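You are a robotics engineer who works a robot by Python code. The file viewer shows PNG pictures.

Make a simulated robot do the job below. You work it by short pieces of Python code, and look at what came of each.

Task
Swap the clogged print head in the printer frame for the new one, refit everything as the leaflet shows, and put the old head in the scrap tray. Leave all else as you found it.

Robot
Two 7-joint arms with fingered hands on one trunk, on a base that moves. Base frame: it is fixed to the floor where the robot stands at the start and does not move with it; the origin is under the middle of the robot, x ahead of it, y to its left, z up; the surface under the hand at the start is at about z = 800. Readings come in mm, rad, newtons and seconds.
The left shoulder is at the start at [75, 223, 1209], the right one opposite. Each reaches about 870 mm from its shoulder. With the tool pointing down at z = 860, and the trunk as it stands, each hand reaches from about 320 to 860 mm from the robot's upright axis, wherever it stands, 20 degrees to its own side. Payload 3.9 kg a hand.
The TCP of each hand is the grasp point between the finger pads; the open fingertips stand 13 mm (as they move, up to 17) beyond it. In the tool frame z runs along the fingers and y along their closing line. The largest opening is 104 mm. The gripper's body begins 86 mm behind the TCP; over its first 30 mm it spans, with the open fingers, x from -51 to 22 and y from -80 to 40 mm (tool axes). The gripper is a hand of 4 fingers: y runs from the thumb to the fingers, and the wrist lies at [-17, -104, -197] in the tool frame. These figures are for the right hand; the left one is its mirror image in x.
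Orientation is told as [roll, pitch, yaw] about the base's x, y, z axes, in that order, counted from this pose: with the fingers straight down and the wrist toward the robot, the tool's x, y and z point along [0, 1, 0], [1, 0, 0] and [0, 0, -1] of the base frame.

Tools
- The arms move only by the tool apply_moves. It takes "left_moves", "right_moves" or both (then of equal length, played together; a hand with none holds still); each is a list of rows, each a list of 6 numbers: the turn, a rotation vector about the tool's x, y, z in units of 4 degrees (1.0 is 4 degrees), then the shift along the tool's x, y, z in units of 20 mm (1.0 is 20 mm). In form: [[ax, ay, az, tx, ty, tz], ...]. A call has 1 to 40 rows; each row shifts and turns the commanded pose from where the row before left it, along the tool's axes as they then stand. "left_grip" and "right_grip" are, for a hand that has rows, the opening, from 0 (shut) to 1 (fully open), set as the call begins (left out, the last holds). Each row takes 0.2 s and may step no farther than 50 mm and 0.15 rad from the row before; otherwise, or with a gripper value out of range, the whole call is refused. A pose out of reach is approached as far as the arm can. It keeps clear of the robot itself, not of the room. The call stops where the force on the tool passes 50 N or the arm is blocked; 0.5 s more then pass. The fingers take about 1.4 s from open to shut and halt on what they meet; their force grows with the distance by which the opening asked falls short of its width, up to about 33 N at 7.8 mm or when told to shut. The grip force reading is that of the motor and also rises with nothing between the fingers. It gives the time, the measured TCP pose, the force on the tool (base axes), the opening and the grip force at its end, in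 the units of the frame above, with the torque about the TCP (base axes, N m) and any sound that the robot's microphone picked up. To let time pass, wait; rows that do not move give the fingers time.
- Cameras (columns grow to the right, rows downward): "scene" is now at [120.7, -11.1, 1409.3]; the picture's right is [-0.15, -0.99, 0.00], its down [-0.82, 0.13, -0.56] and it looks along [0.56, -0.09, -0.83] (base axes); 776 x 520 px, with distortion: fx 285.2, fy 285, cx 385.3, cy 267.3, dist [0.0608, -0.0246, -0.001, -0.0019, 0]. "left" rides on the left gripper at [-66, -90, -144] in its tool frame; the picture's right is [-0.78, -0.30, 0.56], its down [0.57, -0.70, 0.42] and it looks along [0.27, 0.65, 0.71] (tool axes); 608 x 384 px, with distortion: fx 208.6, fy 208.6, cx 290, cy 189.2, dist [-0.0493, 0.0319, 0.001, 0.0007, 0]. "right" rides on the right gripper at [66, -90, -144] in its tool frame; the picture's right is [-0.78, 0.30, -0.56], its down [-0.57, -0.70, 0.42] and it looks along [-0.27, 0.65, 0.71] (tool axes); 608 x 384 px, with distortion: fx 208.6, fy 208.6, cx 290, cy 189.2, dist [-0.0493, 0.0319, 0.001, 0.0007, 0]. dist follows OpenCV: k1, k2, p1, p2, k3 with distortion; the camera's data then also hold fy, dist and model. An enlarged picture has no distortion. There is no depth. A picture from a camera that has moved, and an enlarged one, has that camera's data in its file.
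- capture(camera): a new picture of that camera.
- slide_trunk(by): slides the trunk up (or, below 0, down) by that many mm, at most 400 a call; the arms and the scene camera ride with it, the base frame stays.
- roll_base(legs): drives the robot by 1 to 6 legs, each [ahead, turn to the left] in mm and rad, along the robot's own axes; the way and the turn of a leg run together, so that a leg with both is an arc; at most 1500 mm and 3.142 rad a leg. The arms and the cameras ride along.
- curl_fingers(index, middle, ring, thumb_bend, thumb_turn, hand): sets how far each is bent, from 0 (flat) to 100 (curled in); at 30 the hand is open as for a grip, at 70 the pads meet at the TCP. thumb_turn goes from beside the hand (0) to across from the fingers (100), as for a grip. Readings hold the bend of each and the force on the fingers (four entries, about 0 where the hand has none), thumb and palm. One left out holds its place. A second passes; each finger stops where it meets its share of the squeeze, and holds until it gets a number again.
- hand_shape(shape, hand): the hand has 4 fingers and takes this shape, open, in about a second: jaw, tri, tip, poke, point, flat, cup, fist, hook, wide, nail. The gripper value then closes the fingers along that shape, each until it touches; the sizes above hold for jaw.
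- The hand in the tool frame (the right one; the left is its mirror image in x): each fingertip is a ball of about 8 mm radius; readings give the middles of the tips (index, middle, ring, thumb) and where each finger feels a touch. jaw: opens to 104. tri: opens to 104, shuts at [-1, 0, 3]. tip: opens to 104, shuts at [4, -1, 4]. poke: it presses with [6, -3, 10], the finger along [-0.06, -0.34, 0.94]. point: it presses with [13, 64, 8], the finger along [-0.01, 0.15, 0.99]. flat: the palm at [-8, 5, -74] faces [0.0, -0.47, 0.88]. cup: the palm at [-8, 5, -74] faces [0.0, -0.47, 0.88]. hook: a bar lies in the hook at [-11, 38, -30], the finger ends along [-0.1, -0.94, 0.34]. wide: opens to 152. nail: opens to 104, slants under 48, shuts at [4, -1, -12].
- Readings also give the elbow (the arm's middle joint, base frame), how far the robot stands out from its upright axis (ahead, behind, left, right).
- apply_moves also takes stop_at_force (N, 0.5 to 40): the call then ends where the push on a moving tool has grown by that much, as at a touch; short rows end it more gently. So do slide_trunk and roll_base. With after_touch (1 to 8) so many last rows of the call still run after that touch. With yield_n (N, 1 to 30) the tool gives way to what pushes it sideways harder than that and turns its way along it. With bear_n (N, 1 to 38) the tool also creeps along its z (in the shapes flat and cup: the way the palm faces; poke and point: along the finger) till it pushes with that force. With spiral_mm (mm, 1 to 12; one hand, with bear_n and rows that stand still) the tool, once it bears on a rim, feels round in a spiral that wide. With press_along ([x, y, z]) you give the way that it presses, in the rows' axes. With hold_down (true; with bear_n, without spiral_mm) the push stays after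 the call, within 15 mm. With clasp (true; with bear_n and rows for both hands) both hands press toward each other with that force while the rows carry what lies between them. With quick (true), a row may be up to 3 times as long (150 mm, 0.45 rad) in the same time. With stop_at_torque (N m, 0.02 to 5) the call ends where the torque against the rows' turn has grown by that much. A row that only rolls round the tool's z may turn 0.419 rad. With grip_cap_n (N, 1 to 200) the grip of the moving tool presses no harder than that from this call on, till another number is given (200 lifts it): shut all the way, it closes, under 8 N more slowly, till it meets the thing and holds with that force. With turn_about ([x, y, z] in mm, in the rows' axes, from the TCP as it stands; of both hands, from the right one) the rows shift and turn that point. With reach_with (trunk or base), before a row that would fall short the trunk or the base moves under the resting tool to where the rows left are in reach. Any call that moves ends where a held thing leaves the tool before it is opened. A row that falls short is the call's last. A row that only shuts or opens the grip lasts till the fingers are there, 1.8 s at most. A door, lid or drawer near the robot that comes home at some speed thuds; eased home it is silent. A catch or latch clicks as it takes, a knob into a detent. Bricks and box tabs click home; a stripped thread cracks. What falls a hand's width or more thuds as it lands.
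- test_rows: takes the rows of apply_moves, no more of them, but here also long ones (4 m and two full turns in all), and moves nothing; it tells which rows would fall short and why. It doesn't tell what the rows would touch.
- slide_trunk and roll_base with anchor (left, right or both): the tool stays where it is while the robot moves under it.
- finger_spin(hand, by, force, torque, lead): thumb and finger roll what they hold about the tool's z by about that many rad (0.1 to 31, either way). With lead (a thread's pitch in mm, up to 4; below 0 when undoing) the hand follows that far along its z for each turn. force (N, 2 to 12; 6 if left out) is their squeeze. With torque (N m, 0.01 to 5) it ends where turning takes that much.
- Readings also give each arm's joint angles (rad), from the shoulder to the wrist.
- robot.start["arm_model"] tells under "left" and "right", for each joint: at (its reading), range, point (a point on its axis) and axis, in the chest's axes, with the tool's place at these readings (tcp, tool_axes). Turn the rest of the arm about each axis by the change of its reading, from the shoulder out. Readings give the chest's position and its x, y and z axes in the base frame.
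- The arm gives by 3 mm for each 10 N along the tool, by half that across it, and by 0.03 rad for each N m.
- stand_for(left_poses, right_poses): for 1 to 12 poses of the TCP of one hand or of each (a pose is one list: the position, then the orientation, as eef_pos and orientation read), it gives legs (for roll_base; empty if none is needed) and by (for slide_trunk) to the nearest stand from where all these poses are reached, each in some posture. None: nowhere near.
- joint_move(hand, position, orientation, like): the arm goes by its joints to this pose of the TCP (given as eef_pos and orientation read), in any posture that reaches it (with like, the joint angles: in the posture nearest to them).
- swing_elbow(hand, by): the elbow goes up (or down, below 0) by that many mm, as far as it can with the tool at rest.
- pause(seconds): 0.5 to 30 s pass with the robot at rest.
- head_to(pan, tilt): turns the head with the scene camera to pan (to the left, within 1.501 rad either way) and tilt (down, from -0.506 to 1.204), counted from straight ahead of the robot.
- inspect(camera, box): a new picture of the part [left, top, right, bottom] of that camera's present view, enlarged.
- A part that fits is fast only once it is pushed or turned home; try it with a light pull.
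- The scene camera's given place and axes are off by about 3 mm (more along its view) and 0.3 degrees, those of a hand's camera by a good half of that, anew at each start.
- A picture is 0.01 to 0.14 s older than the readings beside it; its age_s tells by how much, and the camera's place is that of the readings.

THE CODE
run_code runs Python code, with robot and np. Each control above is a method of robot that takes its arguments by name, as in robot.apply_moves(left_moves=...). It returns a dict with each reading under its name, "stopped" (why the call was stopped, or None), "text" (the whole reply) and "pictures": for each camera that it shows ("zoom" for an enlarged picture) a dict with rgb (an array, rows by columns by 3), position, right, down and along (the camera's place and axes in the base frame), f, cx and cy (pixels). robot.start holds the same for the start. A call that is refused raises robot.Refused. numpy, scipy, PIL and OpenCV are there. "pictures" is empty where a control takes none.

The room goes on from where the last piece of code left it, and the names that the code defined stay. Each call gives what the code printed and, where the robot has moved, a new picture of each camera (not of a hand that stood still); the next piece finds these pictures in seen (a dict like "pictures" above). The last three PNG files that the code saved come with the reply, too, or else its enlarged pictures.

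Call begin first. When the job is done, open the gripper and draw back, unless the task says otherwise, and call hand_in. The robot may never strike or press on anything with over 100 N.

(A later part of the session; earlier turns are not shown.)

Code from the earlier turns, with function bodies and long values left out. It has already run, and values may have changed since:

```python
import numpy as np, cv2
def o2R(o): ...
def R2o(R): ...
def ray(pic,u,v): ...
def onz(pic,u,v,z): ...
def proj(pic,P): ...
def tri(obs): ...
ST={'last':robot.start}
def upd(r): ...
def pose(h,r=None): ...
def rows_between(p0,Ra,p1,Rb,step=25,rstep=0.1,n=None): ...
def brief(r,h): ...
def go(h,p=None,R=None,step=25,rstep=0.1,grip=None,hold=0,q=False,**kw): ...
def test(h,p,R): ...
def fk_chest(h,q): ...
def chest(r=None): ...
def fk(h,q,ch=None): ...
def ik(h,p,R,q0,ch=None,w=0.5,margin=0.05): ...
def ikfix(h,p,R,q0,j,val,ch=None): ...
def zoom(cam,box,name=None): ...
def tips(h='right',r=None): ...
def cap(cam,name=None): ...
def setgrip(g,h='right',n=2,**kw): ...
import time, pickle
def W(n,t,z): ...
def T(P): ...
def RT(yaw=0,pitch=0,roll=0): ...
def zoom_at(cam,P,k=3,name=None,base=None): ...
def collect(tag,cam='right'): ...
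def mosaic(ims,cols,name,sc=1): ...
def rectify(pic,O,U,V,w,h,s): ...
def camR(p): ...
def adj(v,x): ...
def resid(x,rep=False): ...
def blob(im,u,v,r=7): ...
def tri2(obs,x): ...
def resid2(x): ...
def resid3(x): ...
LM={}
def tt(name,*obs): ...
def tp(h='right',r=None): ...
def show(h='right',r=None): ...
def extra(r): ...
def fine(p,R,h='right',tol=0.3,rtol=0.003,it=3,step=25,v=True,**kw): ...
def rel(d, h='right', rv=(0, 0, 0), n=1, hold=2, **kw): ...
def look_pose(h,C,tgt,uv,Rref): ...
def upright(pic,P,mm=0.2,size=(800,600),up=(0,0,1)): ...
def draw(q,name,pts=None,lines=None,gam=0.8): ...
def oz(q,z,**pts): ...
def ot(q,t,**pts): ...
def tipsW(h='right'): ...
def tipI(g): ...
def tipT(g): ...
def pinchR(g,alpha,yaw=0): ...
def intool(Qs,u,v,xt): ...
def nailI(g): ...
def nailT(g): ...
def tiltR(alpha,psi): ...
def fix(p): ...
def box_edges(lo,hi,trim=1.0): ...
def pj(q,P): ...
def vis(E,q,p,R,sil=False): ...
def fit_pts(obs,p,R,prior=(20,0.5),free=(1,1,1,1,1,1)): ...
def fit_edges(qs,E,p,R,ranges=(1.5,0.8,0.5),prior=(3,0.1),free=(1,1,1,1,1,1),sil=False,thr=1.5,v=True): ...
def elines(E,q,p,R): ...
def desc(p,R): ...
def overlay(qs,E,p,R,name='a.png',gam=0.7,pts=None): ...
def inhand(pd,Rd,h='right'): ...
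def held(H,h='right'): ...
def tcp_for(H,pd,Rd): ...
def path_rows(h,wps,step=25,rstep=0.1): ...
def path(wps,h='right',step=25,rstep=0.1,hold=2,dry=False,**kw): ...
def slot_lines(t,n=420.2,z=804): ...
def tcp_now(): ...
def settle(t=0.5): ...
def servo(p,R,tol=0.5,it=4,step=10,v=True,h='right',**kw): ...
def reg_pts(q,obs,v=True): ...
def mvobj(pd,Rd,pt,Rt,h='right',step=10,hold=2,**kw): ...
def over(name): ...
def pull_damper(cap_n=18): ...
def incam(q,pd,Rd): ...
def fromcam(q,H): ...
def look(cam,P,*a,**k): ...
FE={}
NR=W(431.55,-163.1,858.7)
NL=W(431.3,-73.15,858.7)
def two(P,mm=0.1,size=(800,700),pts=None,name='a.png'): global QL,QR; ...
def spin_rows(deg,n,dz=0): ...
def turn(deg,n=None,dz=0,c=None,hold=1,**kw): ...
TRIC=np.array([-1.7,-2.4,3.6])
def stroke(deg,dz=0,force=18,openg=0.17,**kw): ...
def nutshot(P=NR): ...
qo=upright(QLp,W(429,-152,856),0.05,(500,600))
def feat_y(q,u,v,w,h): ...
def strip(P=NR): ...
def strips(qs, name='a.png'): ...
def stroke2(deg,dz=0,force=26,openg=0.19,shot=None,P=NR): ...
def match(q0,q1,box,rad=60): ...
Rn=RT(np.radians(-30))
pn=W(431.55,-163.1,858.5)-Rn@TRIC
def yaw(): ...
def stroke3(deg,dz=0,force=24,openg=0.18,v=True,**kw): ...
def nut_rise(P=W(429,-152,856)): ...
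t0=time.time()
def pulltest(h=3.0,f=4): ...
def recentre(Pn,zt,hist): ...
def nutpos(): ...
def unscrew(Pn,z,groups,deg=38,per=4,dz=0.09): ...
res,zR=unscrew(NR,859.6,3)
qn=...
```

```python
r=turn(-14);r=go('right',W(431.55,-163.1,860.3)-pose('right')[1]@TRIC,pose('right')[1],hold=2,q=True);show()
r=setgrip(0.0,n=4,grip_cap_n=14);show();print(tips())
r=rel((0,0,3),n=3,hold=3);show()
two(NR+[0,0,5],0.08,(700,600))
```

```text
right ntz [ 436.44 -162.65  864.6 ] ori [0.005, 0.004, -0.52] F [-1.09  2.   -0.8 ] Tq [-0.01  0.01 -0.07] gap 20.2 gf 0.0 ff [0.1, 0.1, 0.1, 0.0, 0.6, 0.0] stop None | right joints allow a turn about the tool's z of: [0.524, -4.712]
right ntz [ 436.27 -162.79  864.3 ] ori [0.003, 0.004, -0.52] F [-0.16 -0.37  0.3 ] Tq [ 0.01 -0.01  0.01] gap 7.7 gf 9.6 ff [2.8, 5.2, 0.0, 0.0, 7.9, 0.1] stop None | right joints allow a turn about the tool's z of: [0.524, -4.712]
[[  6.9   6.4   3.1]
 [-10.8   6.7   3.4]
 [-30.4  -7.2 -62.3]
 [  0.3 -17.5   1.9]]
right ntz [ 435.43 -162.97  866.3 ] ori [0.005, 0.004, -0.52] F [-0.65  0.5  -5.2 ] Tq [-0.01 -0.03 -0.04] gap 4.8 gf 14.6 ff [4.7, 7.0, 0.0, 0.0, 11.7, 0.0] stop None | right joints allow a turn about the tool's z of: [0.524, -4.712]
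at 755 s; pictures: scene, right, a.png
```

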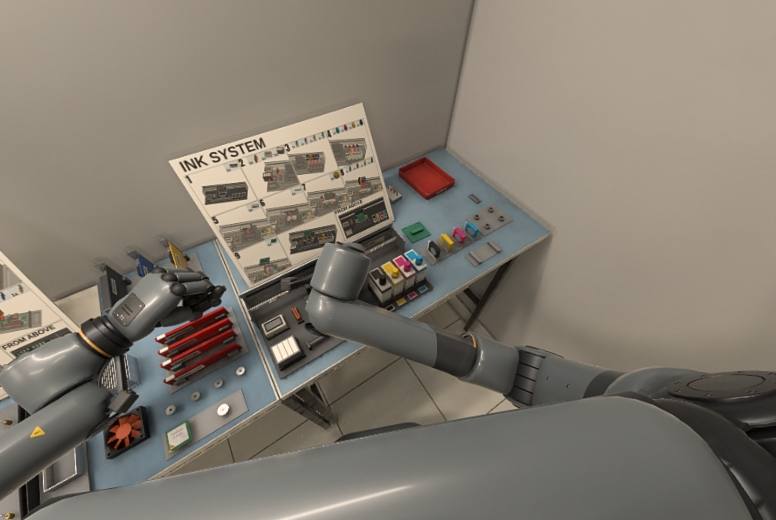

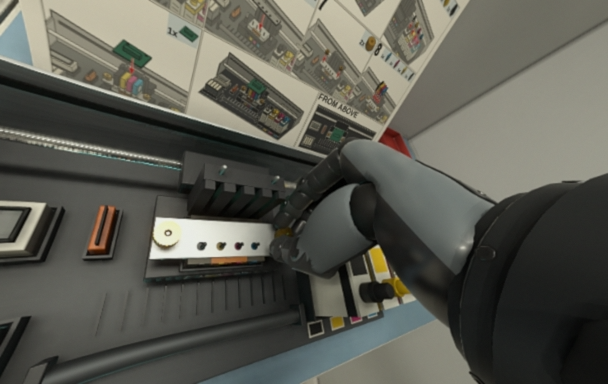

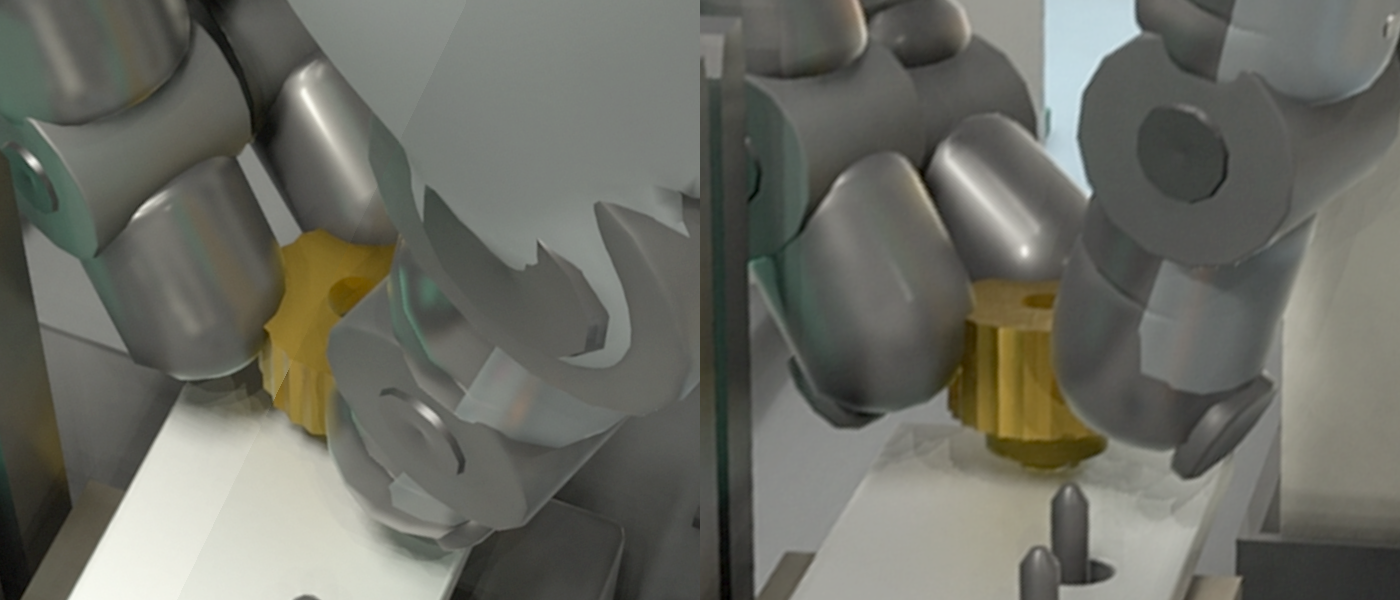

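```python
def circum(t=None):
    t=tips() if t is None else t;P=t[[0,1,3],:2]
    A=2*(P[1:]-P[0]);b=(P[1:]**2).sum(1)-(P[0]**2).sum();return np.linalg.solve(A,b)
def toolmove(d,hold=0,**kw): return upd(robot.apply_moves(right_moves=[[0,0,0,d[0]/20,d[1]/20,d[2]/20]]+[[0]*6]*hold,**kw))
c=circum();print(c)
r=setgrip(0.18,n=1);TRIC=np.array([-1.6,0.3,3.6])
r=toolmove([c[0]-TRIC[0],c[1]-TRIC[1],2.8]);r=turn(-17-yaw());show()
def strokes(N,deg,dz,force=22,v=True,**kw):
    cs=[];Fs=[]
    for i in range(N):
        r=stroke3(deg,dz=dz,force=force,v=v,**kw);cs.append(circum());Fs.append(pose('right')[1].T@np.array(r['right_force']))
        if r['stopped'] or r['right_finger_gap']<0.5 or 'heard' in r['text']: break
    print('centre',np.mean(cs,0),'tool force',np.mean(Fs,0));return r,np.mean(cs,0),np.mean(Fs,0)
r,c,F=strokes(10,38,0.07)
r=setgrip(0.18,n=1);qn=look('left',W(429,-152,858),0.05,(500,600),'a.png')
```

```text
[-2.25 -3.8 ]
right ntz [ 431.47 -161.8   864.5 ] ori [0.002, 0.003, -0.297] F [ 0.92 -0.4   0.7 ] Tq [-0.01  0.02  0.01] gap 19.9 gf 0.0 ff [0.0, 0.0, 0.1, 0.1, 0.0, 0.0] stop None | right joints allow a turn about the tool's z of: [0.873, -4.363]
t 763 ntz [ 430.6  -162.29  863.4 ] yaw -17.5 F [-3.52  1.42 -0.2 ] Tz -0.01 gap 5.7 gf 22.2 None False
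t 768 ntz [ 431.3  -161.18  865.4 ] yaw -17.2 F [-0.51 -0.43 -0.5 ] Tz -0.01 gap 4.4 gf 15.2 None False
t 774 ntz [ 431.94 -160.7   864.9 ] yaw -17.2 F [-0.19  1.06 -0.4 ] Tz -0.02 gap 5.8 gf 16.0 None False
t 779 ntz [ 431.11 -162.62  864.3 ] yaw -17.0 F [-1.34 -0.83 -0.2 ] Tz -0.01 gap 6.5 gf 15.5 None False
t 784 ntz [ 429.79 -160.63  863.8 ] yaw -17.0 F [-1.75 -0.   -0.1 ] Tz -0.03 gap 6.2 gf 15.1 None False
t 789 ntz [ 431.09 -160.65  864.  ] yaw -16.9 F [-3.46  1.07  1.  ] Tz -0.05 gap 6.2 gf 22.3 None False
t 795 ntz [ 430.49 -162.79  864.9 ] yaw -17.2 F [-0.59  0.91  1.2 ] Tz 0.04 gap 5.4 gf 21.5 None False
t 800 ntz [ 431.55 -161.61  863.5 ] yaw -17.2 F [ 0.26  0.1  -0.2 ] Tz 0.0 gap 4.8 gf 22.0 None False
t 806 ntz [ 431.38 -162.74  866.3 ] yaw -17.0 F [-1.86  0.48 -0.4 ] Tz 0.02 gap 9.7 gf 22.1 None False
t 811 ntz [ 429.53 -162.48  863.7 ] yaw -17.0 F [-2.34  1.89 -0.4 ] Tz 0.0 gap 6.3 gf 21.3 None False
centre [-1.1   1.09] tool force [ 0.09 -1.63  0.02]
at 812 s; pictures: scene, right, a.png
```

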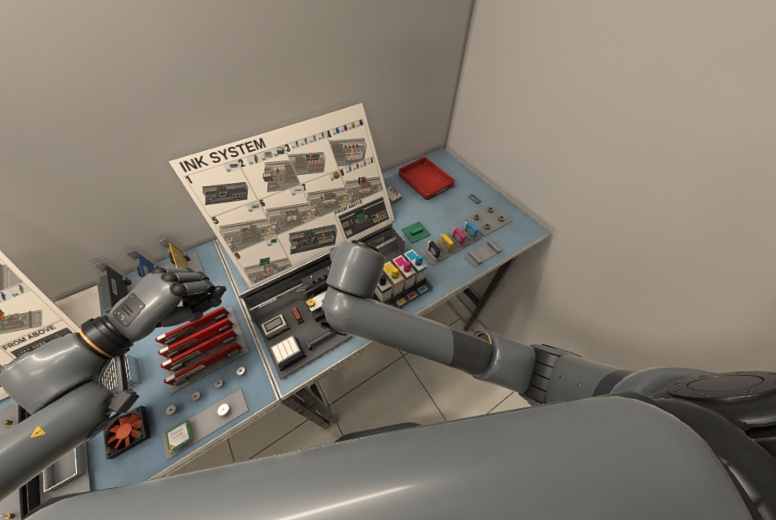

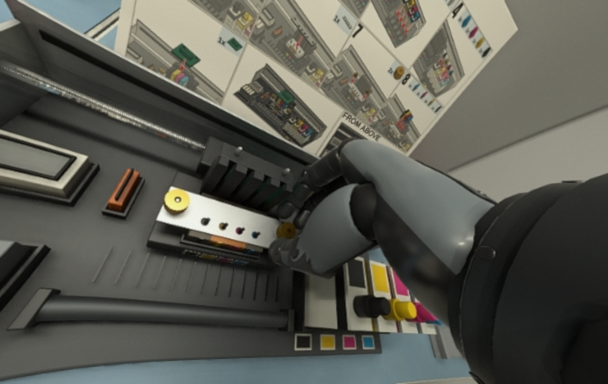

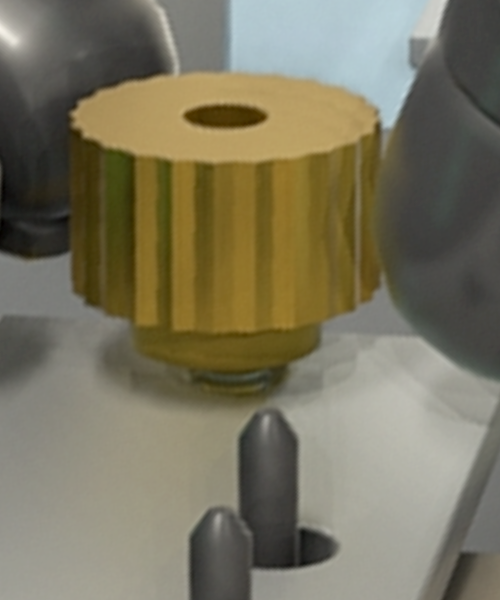

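```python
def pull2(force=14,h=3):
    r=setgrip(0.0,n=4,grip_cap_n=force)
    r=rel((0,0,h),n=3,hold=3);Fz=r['right_force'][2];print('pull Fz',Fz,'gap',r['right_finger_gap'],extra(r)[-60:])
    free=Fz>-1.6 and r['right_finger_gap']>2
    if not free:
        setgrip(0.18,n=1);rel((0,0,-h),n=1,hold=0)
    return free
r=turn(-10);free=pull2();print(free);show()
two(NR+[0,0,7],0.08,(700,600))
```

```text
pull Fz -1.5 gap 5.9 t joints allow a turn about the tool's z of: [0.698, -4.538]
True
right ntz [ 431.76 -160.62  867.2 ] ori [0.004, 0.007, -0.473] F [-3.56  2.09 -1.5 ] Tq [ 0.02  0.04 -0.03] gap 5.9 gf 13.9 ff [6.3, 6.4, 0.0, 0.0, 14.5, 0.0] stop None | right joints allow a turn about the tool's z of: [0.698, -4.538]
at 816 s; pictures: scene, right, a.png
```

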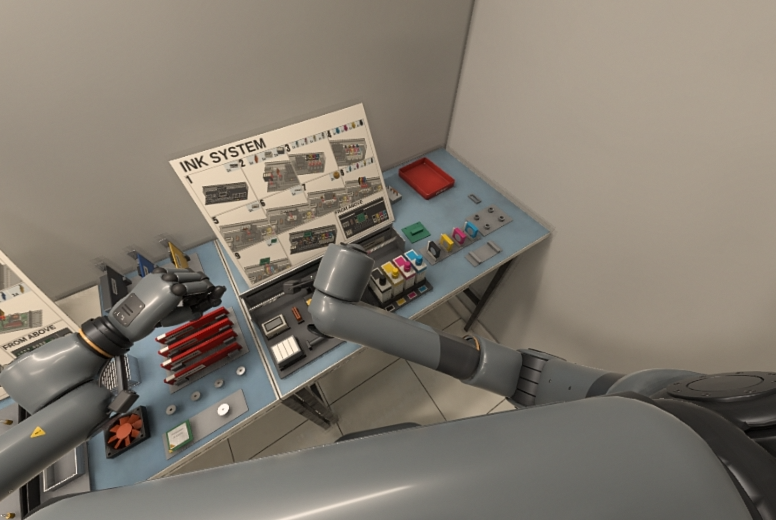

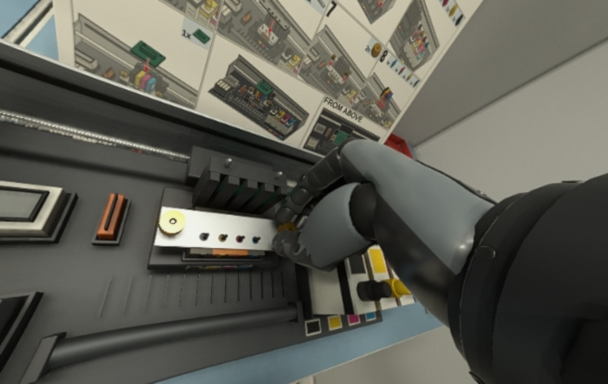

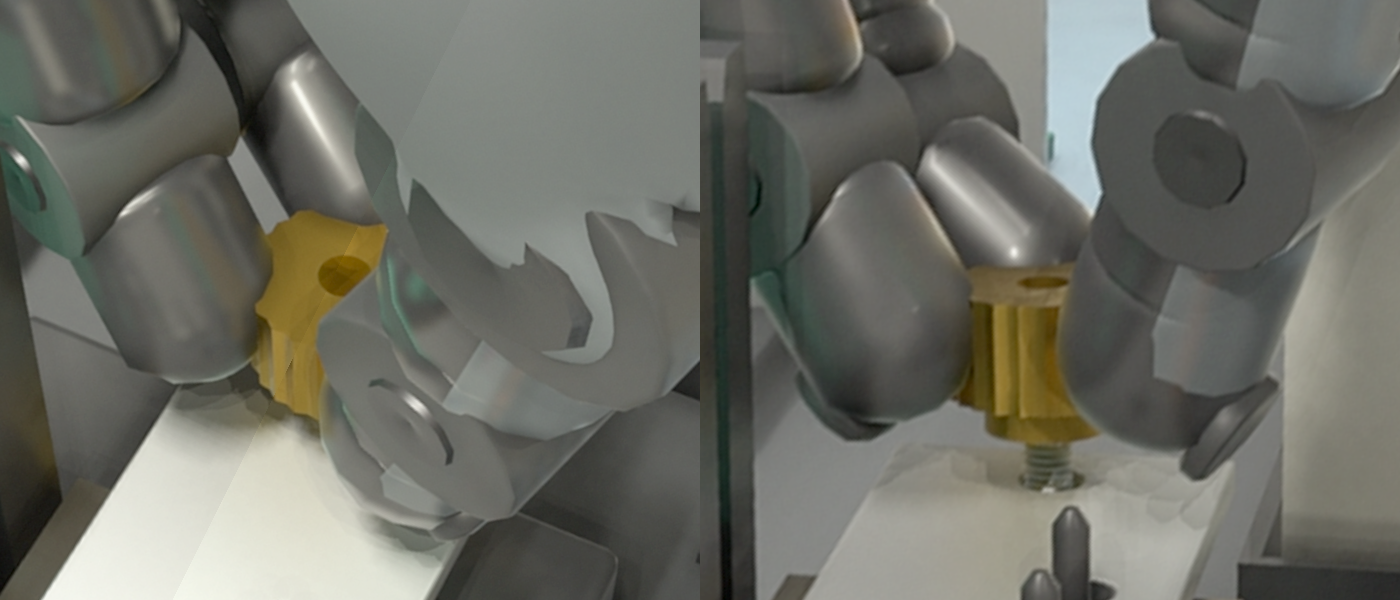

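```python
r=rel((-0.5,0.3,-3),n=2,hold=0);r=setgrip(0.18,n=1);r=rel((0,0,2.1),n=1,hold=1)
r=setgrip(0.0,n=5,grip_cap_n=10);show();print(circum())
r=rel((0,0,16),n=8,hold=2,stop_at_force=5);show()
two(NR+[0,0,15],0.08,(700,600))
```

```text
right ntz [ 431.21 -160.38  865.7 ] ori [0.003, 0.007, -0.47] F [-0.55  1.99 -0.4 ] Tq [ 0.01 -0.02  0.  ] gap 6.5 gf 7.1 ff [3.6, 3.1, 0.0, 0.0, 7.4, 0.1] stop None | right joints allow a turn about the tool's z of: [0.698, -4.538]
[-1.64  1.71]
right ntz [ 431.82 -161.73  882.5 ] ori [0.003, 0.007, -0.47] F [ 1.14 -0.39  0.4 ] Tq [-0.02 -0.01 -0.01] gap 6.0 gf 6.9 ff [3.6, 3.6, 0.0, 0.0, 6.6, 0.1] stop None | right joints allow a turn about the tool's z of: [0.524, -4.538]
at 823 s; pictures: scene, right, a.png
```

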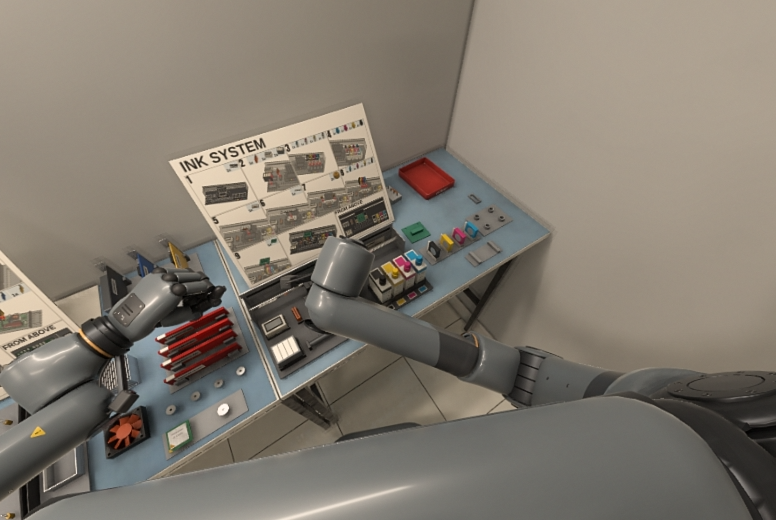

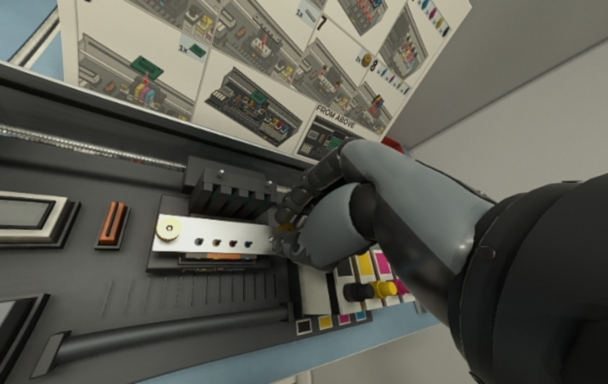

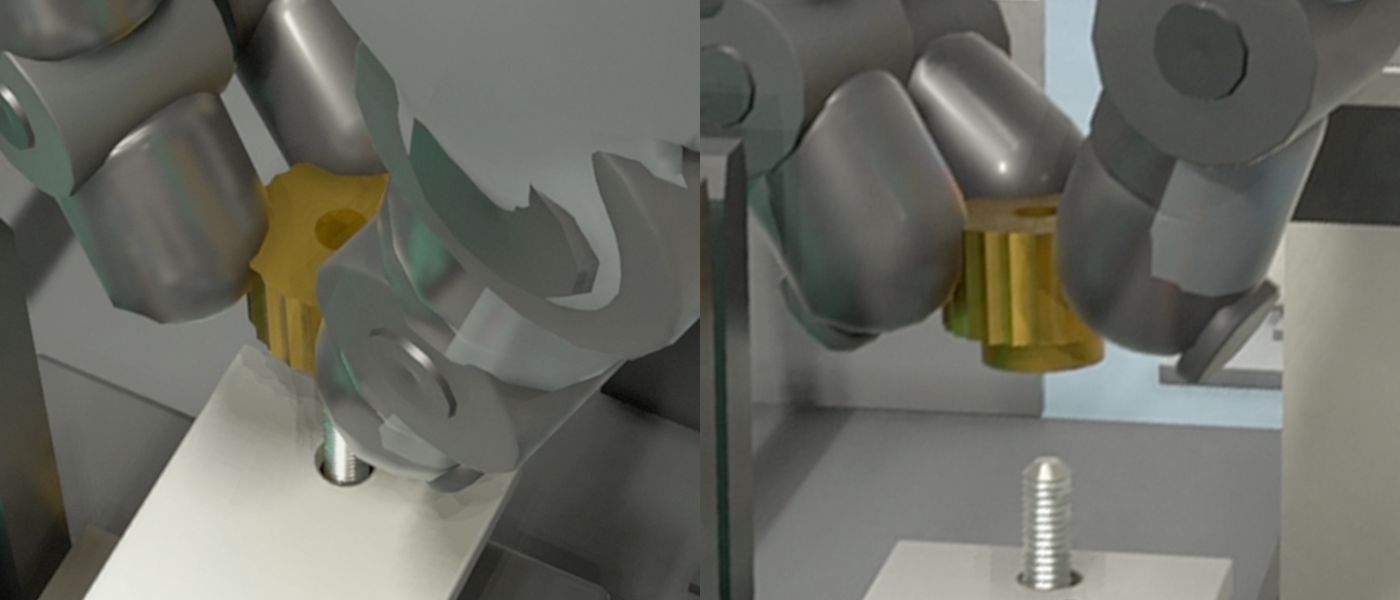

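```python
Rn=RT(np.radians(-10))
r=path([(W(432,-165,945),pose('right')[1]),(W(470,-330,945),Rn),(W(500,-490,900),Rn),(W(500,-490,824),Rn)],step=25,hold=2)
r=rel((0,0,-16),n=16,hold=0,stop_at_force=2.5);show()
r=setgrip(0.0,n=2,grip_cap_n=3);r=setgrip(0.2,n=3);show()
P_nut1=pose('right')
r=rel((0,0,30),n=4,hold=2)
QR=look('right',W(500,-491,806),0.1,(600,500),'a.png');QS=look('scene',W(500,-491,806),0.3,(500,400),'b.png')
```

```text
right ntz [ 499.38 -491.49  824.  ] ori [-0.002, -0.005, -0.178] F [ 1.03  0.86 -1.4 ] Tq [-0.02  0.01  0.  ] gap 5.3 gf 10.2 ff [5.2, 5.8, 0.0, 0.0, 9.2, 0.0] stop None | right joints allow a turn about the tool's z of: [2.269, -1.396]
right ntz [ 500.71 -490.43  814.4 ] ori [-0.001, -0.006, -0.177] F [-0.03 -0.31  1.4 ] Tq [-0.01  0.02  0.02] gap 6.0 gf 8.3 ff [5.4, 5.0, 0.0, 0.0, 7.9, 0.1] stop stopped in row 13 (right hand): the force on the tool changed by as much as was asked; the commanded pose now lies on the row's line, as far along as the tool got | right joints allow a turn about the tool's z of: [2.269, -1.396] / stopped in row 13 (right hand): the force on the tool changed by as much as was asked; the commanded pose now lies on the row's line, as far along as the tool got
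right ntz [ 500.76 -490.56  813.9 ] ori [-0.001, -0.006, -0.177] F [-0.89 -0.05  1.  ] Tq [-0.01  0.   -0.03] gap 20.1 gf 0.0 ff [0.0, 0.0, 0.1, 0.1, 0.0, 0.0] stop None | right joints allow a turn about the tool's z of: [2.269, -1.396]
at 834 s; pictures: scene, right, a.png, b.png
```

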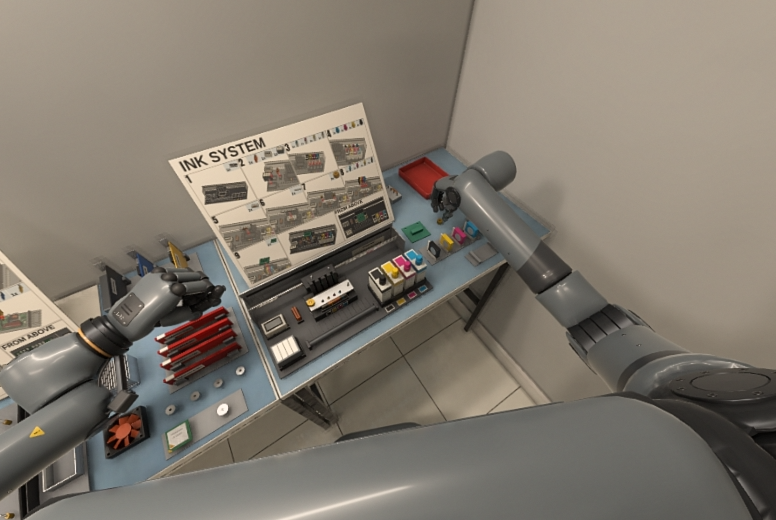

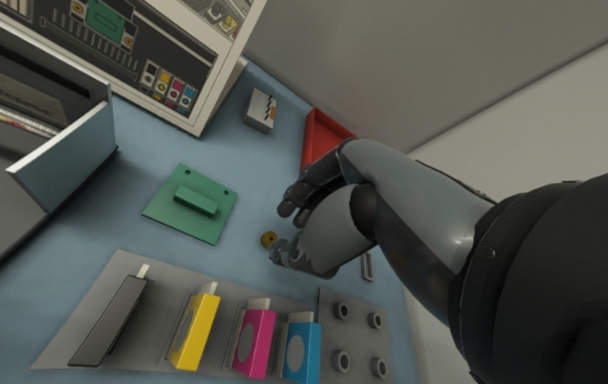

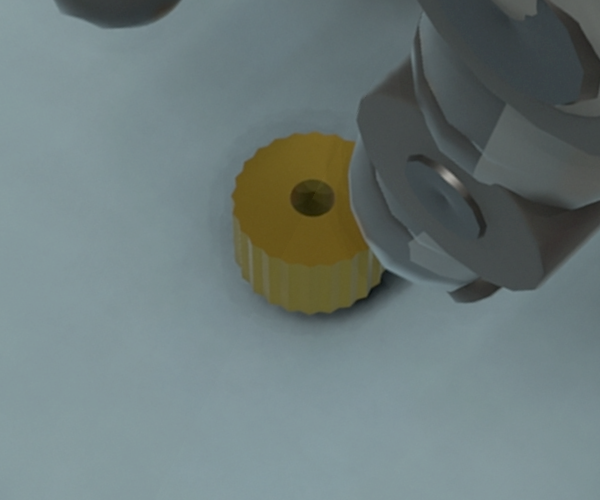

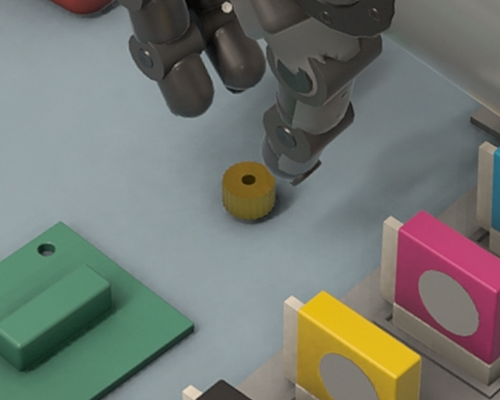

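```python
NUT1=tt('nut1 top',(QR,312,198),(QS,248,180));print(T(onz(QR,312,198,812)),T(onz(QS,248,180,812)))
NUT1=(onz(QR,312,198,812)+onz(QS,248,180,812))/2
r=rel((0,0,70),n=4,hold=0)
Rn=RT(np.radians(45));pn=W(431.3,-73.15,858.3)-Rn@TRIC
r=path([(W(470,-330,950),RT(0)),(pn+[0,0,80],Rn),(pn+[0,0,14],Rn)],step=22,hold=3);print(r['right_joint angles'],T(r['right_elbow']))
tw=tipsW();two(NL+[0,0,18],0.13,pts=[LM['studL'],FE['spK'],LM['pinL'],tw[0],tw[1],tw[2],tw[3]]);print(T(tw))
```

```text
nut1 top [ 501.41 -492.92  812.04] [0.84, 0.84]
[ 500.75 -493.45  812.  ] [ 502.13 -492.46  812.  ]
right ntz [429.22 -72.39 875.9 ] ori [0.003, 0.0, 0.789] F [ 0.04 -0.67 -0.1 ] Tq [-0.03  0.03 -0.01] gap 20.1 gf 0.0 ff [0.0, 0.0, 0.1, 0.1, 0.0, 0.0] stop None | right joints allow a turn about the tool's z of: [1.396, -3.491]
[0.485, 0.353, -0.942, 2.044, 0.6, -1.302, 0.077] [  98.65 -355.81  968.6 ]
[[435.86 -53.76 871.63]
 [450.83 -66.93 871.97]
 [445.9  -99.1  929.81]
 [416.25 -86.43 872.2 ]]
at 841 s; pictures: scene, right, a.png
```

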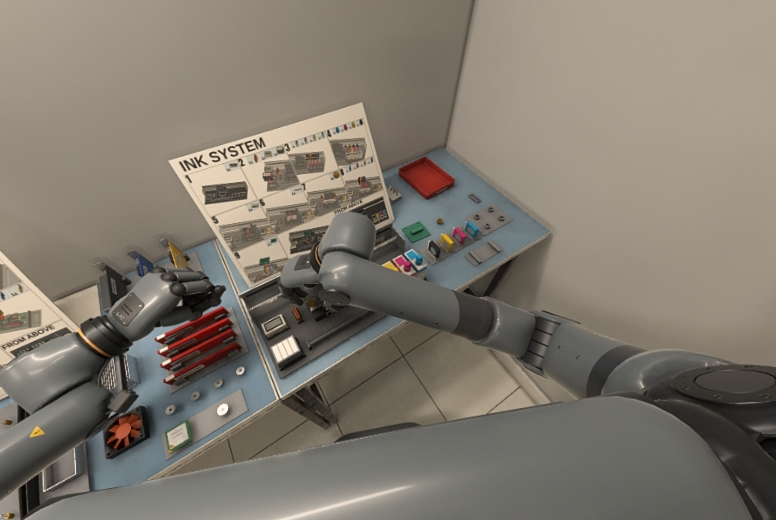

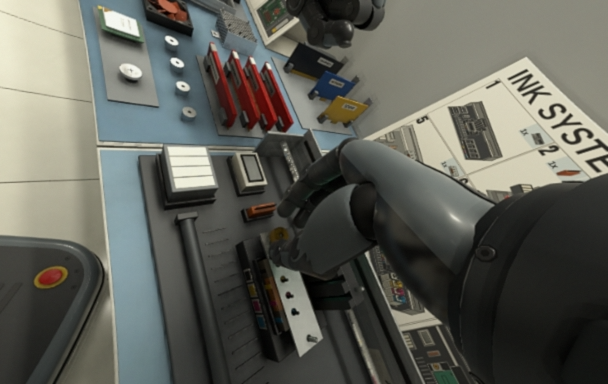

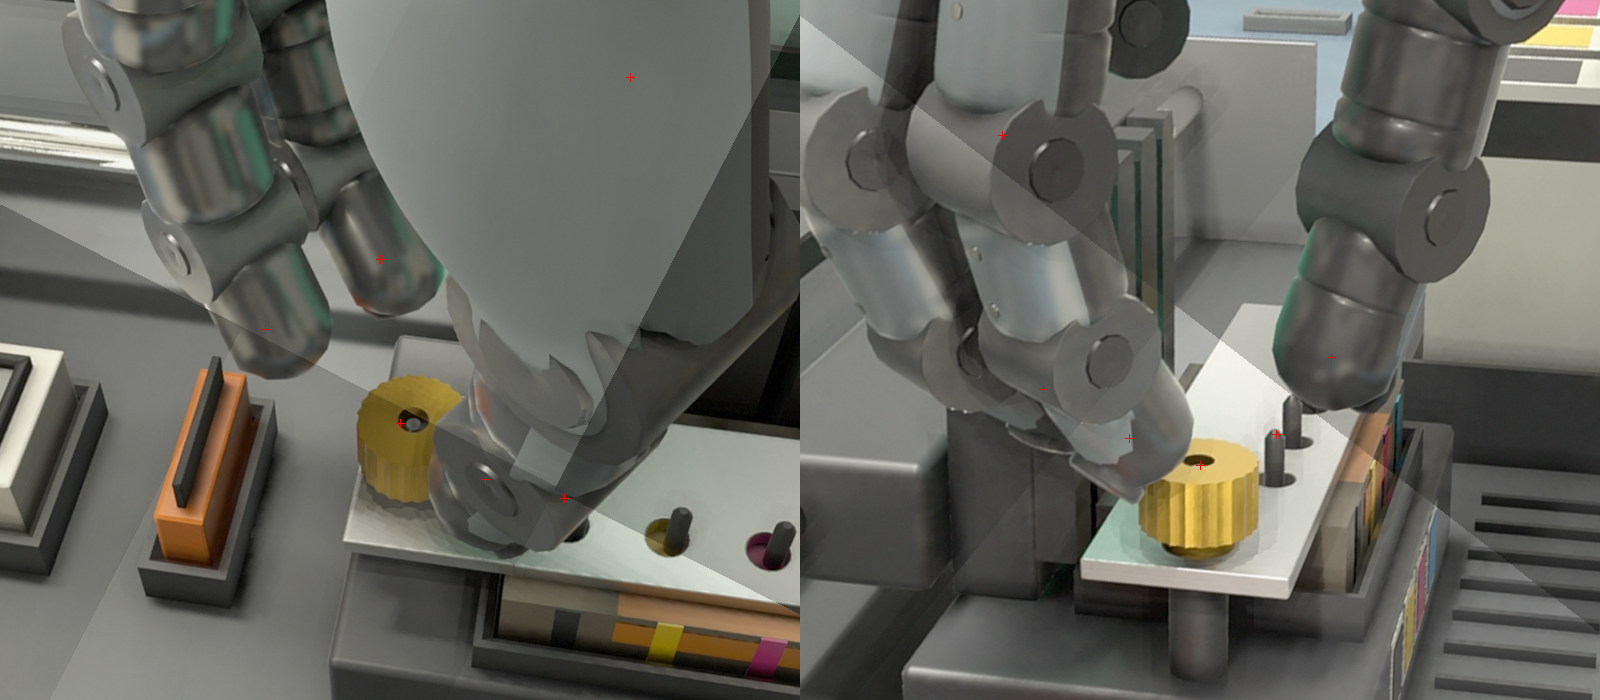

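```python
r=rel((0.7,-0.7,0),n=1,hold=0);r=rel((0,0,-13.6),n=10,hold=2,stop_at_force=3);show()
r=setgrip(0.0,n=5,grip_cap_n=14);show();c=circum();print(c,tips())
two(NL+[0,0,12],0.1,(700,700))
r=setgrip(0.18,n=1)
r=turn(-13,n=6,hold=2,stop_at_force=3);show();print(r['text'].count('right_touch') and [l for l in r['text'].split('\n') if 'touch' in l])
```

```text
right ntz [430.79 -74.05 861.6 ] ori [0.003, 0.0, 0.789] F [-0.77  0.23  0.7 ] Tq [-0.04  0.03 -0.01] gap 20.1 gf 0.1 ff [0.1, 0.1, 0.0, 0.1, 0.0, 0.0] stop None | right joints allow a turn about the tool's z of: [1.396, -3.491]
right ntz [429.3  -74.71 861.7 ] ori [0.003, 0.0, 0.787] F [-0.97 -2.74 -1.1 ] Tq [-0.02  0.01 -0.01] gap 6.1 gf 15.0 ff [6.9, 5.0, 0.7, 0.1, 14.1, 0.0] stop None | right joints allow a turn about the tool's z of: [1.396, -3.491]
[-0.5   1.65] [[  7.7  12.7   3.8]
 [-11.2  10.3   3.8]
 [-29.8  -7.2 -62. ]
 [ -1.  -12.1   3.4]]
right ntz [429.21 -72.17 861.9 ] ori [0.0, -0.002, 0.561] F [ 0.02  1.3  -0.1 ] Tq [-0.05 -0.02  0.02] gap 20.1 gf 0.1 ff [0.1, 0.1, 1.2, 0.0, 0.0, 0.0] stop stopped in row 8 (right hand): the force on the tool changed by as much as was asked; the commanded pose now lies on the row's line, as far along as the tool got | right joints allow a turn about the tool's z of: [1.047, -3.665] / stopped in row 8 (right hand): the force on the tool changed by as much as was asked; the commanded pose now lies on the row's line, as far along as the tool got
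['right_touch: [-, -, [-37.5, 18.2, -30.2], -]']
at 849 s; pictures: scene, right, a.png
```

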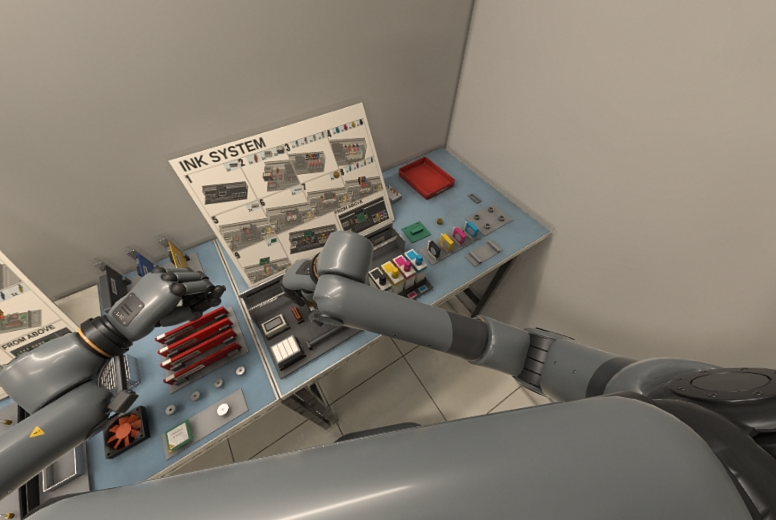

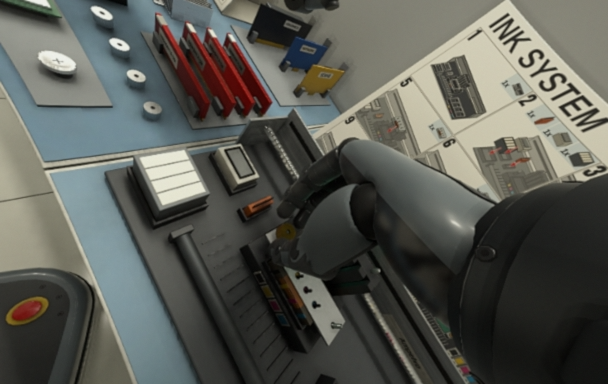

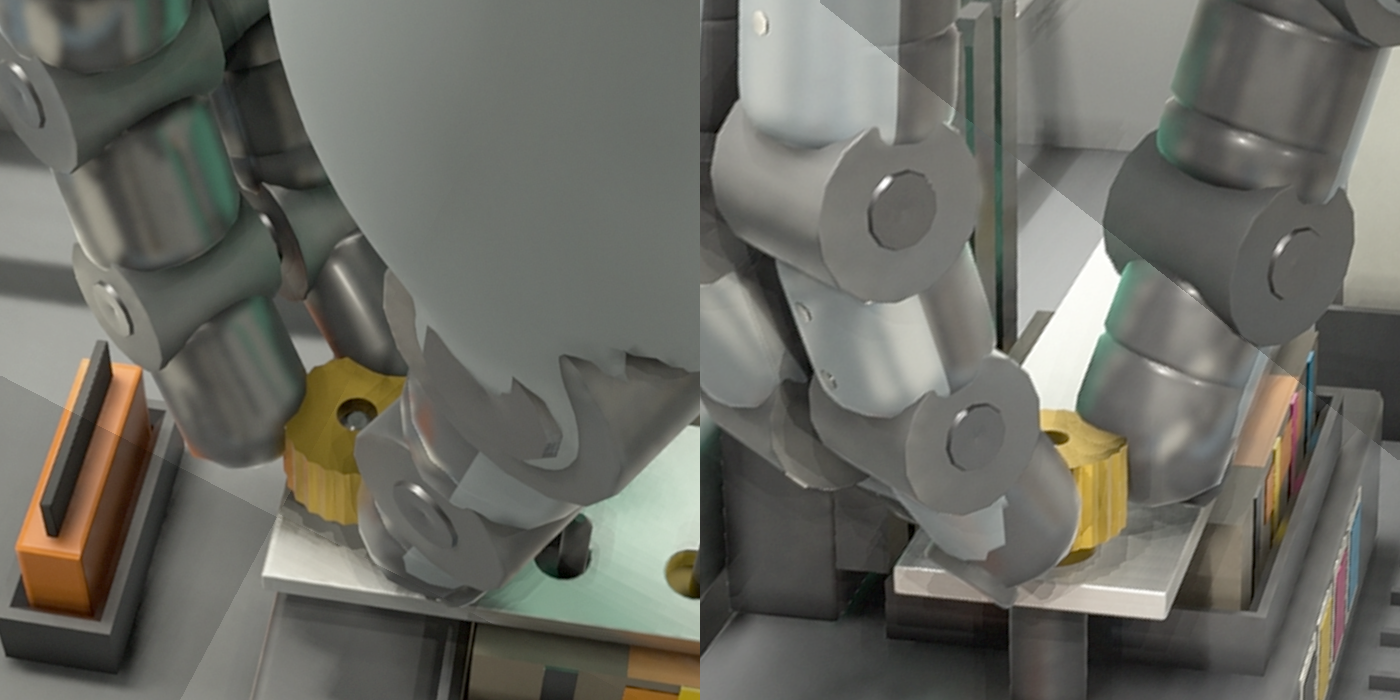

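```python
def touch(r=None): 
    r=r or ST['last'];return [l for l in r['text'].split('\n') if 'right_touch' in l]
r=toolmove([0.8,1.0,-0.5]);r=turn(12,hold=1);show();print(touch())
r=setgrip(0.0,n=4,grip_cap_n=14);show();print(touch(),circum())
r=setgrip(0.17,n=1)
r=turn(22,n=11,hold=2,stop_at_force=2.5);show();print(touch())
r=setgrip(0.0,n=4,grip_cap_n=14);show();print(touch(),circum())
r=setgrip(0.17,n=1)
two(NL+[0,0,8],0.1,(700,600))
```

```text
right ntz [429.27 -70.78 863.9 ] ori [-0.001, -0.008, 0.775] F [-0.21  0.53  0.2 ] Tq [ 0.04 -0.01  0.  ] gap 20.1 gf 0.1 ff [0.0, 0.1, 0.0, 0.1, 0.0, 0.0] stop None | right joints allow a turn about the tool's z of: [1.396, -3.491]
[]
right ntz [429.35 -70.59 863.7 ] ori [-0.001, -0.008, 0.774] F [-0.17  0.62  0.4 ] Tq [0.02 0.04 0.  ] gap 7.7 gf 8.9 ff [4.3, 5.7, 0.0, 0.1, 8.4, 0.1] stop None | right joints allow a turn about the tool's z of: [1.396, -3.491]
['right_touch: [[3.5, 5.2, 3.9], [-8.4, 5.8, 3.9], -, [-2.3, -8.5, 3.4]]'] [-1.91 -1.52]
right ntz [430.44 -71.83 864.2 ] ori [-0.001, -0.006, 1.157] F [ 0.07  1.17 -0.3 ] Tq [-0.03  0.03  0.  ] gap 18.1 gf 0.1 ff [0.0, 0.0, 0.1, 0.0, 0.1, 0.0] stop None | right joints allow a turn about the tool's z of: [1.745, -3.142]
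[]
right ntz [430.09 -71.9  864.  ] ori [0.0, -0.004, 1.156] F [-1.09 -0.51  0.  ] Tq [ 0.01 -0.01  0.  ] gap 5.3 gf 13.7 ff [7.2, 6.6, 0.0, 0.1, 13.4, 0.0] stop None | right joints allow a turn about the tool's z of: [1.745, -3.142]
['right_touch: [[4.1, 5.1, 3.8], [-6.9, 3.9, 4.1], -, [-0.7, -8.4, 3.2]]'] [-2.2  -1.04]
at 860 s; pictures: scene, right, a.png
```

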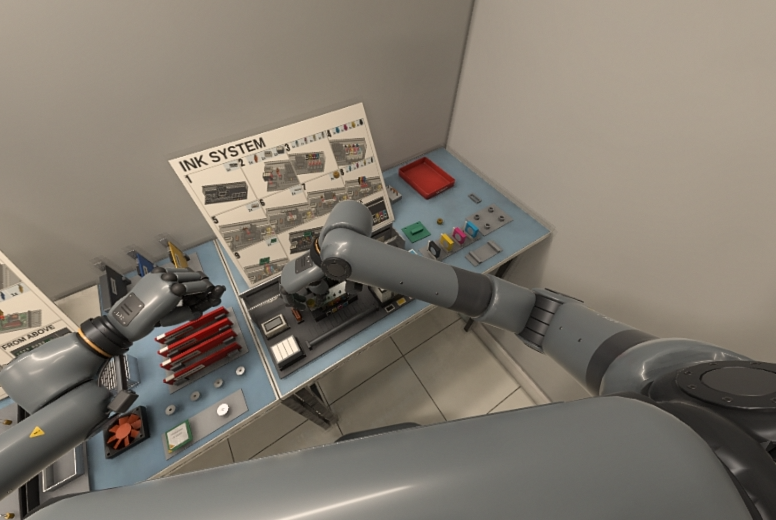

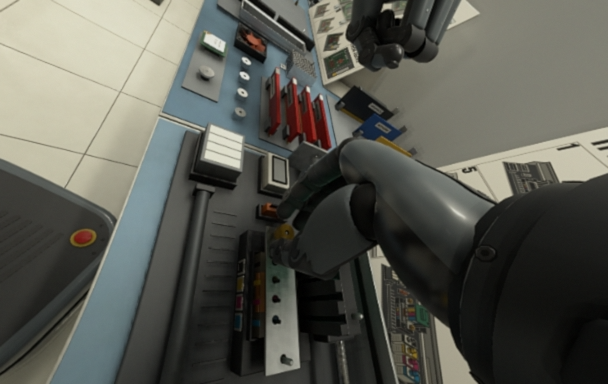

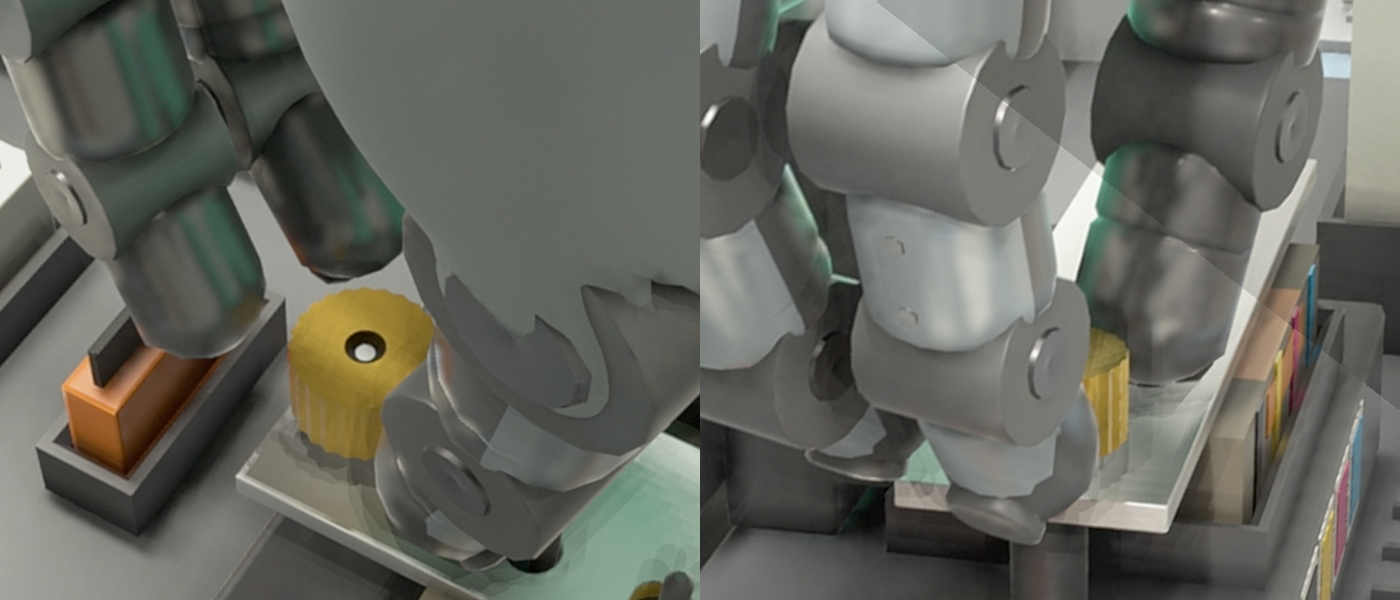

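```python
import re,ast
def touches(r=None):
    l=touch(r)
    if not l: return [None]*4
    return ast.literal_eval(re.sub(r'(?<![\d.])-(?![\d.])','None',l[0].split(':',1)[1].strip()))
def tcentre():
    t=touches()
    if any(t[i] is None for i in (0,1,3)): return None
    return circum(np.array([t[0],t[1],[0,0,0],t[3]],float))
def strokes2(N,deg,dz,zt,force=22,grp=5,**kw):
    # zt: wanted TCP height at the start; returns last reading
    cs=[];zs=[];log=[]
    for i in range(N):
        r=stroke3(deg,dz=dz,force=force,openg=0.17,v=False,**kw);zt+=dz;c=tcentre()
        if c is not None: cs.append(c)
        zs.append(tp()[0][2]-zt);F=r['right_force']
        log.append('%.2f/%.0f/%.0f%s'%(r['right_wrist_torque'][2],np.hypot(F[0],F[1]),F[2],'R' if touches()[2] else ''))
        if r['stopped'] or r['right_finger_gap']<0.5 or 'heard' in r['text']:
            show();break
        if (i+1)%grp==0:
            e=np.mean(cs,0)-TRIC[:2] if cs else np.zeros(2);ez=np.mean(zs)
            print(i+1,'yaw %.1f'%yaw(),'centre err',e,'z err %.1f'%ez,' '.join(log));cs=[];zs=[];log=[]
            if np.linalg.norm(e)>0.8 or abs(ez)>0.6:
                setgrip(0.17,n=1);toolmove([0.7*e[0],0.7*e[1],0.7*ez])
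    if log: print(' '.join(log))
    return r,zt
TRIC=np.array([-1.3,-0.2,3.6]);r=toolmove([0,-0.5,1.2]);t0=time.time()
r,zt=strokes2(25,25,0.02,862.3,force=24);print(time.time()-t0)
r=setgrip(0.17,n=1);two(NL+[0,0,4],0.07,(600,500))
```

```text
5 yaw 66.2 centre err [-0.16  0.4 ] z err -0.3 -0.03/4/-0 0.01/1/0 -0.03/1/0 -0.02/4/-0 -0.01/4/-0
10 yaw 66.5 centre err [-0.41  0.39] z err -0.2 0.00/3/0 -0.04/3/0 0.03/4/1 -0.02/5/0 0.00/2/1
15 yaw 66.4 centre err [-0.62 -0.02] z err -0.1 -0.01/5/-0 -0.01/0/0 0.01/1/0 -0.02/3/0 -0.02/2/0
20 yaw 66.4 centre err [-0.52  0.59] z err -0.6 -0.03/3/0 -0.01/5/0 -0.04/1/-0 -0.04/3/-0 0.00/2/0
25 yaw 66.6 centre err [-0.72  0.52] z err -0.4 0.00/4/-0 -0.02/2/-0 -0.03/4/1 0.01/1/1 -0.02/1/1
126.13110017776489
at 978 s; pictures: scene, a.png
```

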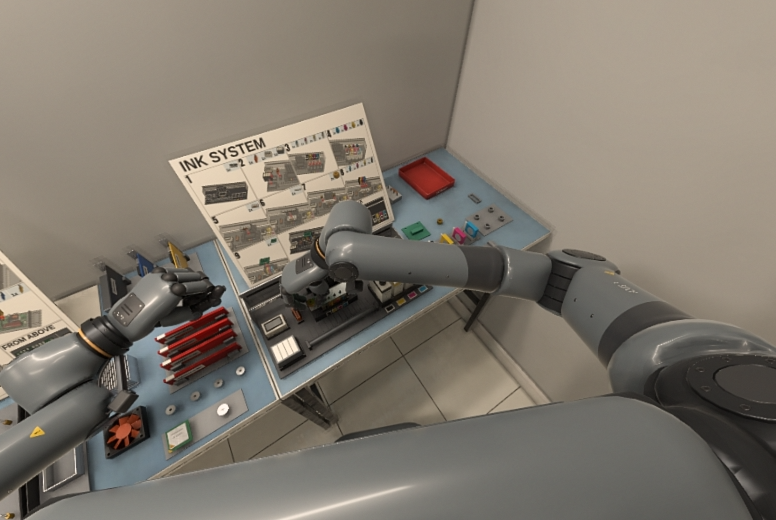

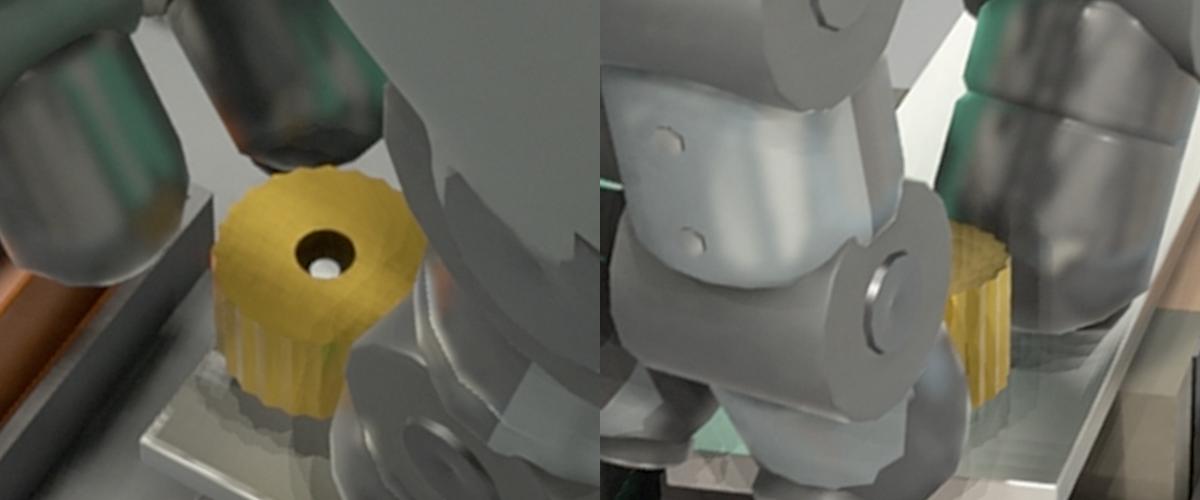

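```python
r=toolmove([0,0,-0.5]);zt+=0.5
left=40
while left>0:
    r,zt=strokes2(10,25,0.04,zt,force=20);left-=10
    if r['stopped']: break
r=setgrip(0.17,n=1);r=turn(-10);free=pull2();print(free,zt,T(r['right_elbow']));show()
two(NL+[0,0,4],0.07,(600,500))
```

```text
5 yaw 66.5 centre err [ 0.21 -0.21] z err 0.1 -0.02/1/-0 -0.04/1/0 -0.02/3/0 -0.03/0/1 -0.01/5/1
10 yaw 67.0 centre err [ 0.53 -0.5 ] z err -0.8 -0.02/1/0 -0.04/3/0 -0.05/1/0 -0.03/0/0 -0.04/3/-0
5 yaw 66.8 centre err [-0.06  1.07] z err -0.4 -0.05/3/-0 -0.03/4/1 0.03/3/0 -0.01/3/0 -0.03/1/-0
10 yaw 66.7 centre err [-0.12 -0.55] z err -0.4 0.01/2/1 -0.01/3/0 -0.05/1/0 -0.01/3/-0 -0.07/1/0
5 yaw 66.6 centre err [-0.61 -0.19] z err -0.5 -0.02/1/0 -0.03/2/-1 0.01/2/-0 -0.02/2/0 -0.02/6/1
10 yaw 67.0 centre err [-0.37 -0.63] z err -0.7 -0.05/2/0 0.01/6/0 -0.01/1/0 0.03/3/-0 -0.07/2/0
5 yaw 67.0 centre err [0.37 0.33] z err -0.0 -0.02/0/-0 -0.04/5/1 -0.03/1/-0 0.01/2/0 -0.05/1/0
10 yaw 67.1 centre err [ 0.7 -0.2] z err -0.7 -0.03/1/0 -0.02/2/-0 -0.02/3/1 -0.01/2/-0 -0.03/0/0
pull Fz -3.7 gap 5.5 t joints allow a turn about the tool's z of: [2.618, -3.316]
False 864.899999999998 [ 182.55 -445.49 1148.4 ]
right ntz [430.54 -72.86 864.7 ] ori [0.002, 0.001, 0.996] F [1.12 0.82 0.1 ] Tq [ 0.03 -0.01  0.02] gap 19.6 gf 0.0 ff [0.1, 0.0, 0.1, 0.0, 0.0, 0.0] stop None | right joints allow a turn about the tool's z of: [2.618, -3.316]
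at 1173 s; pictures: scene, right, a.png
```

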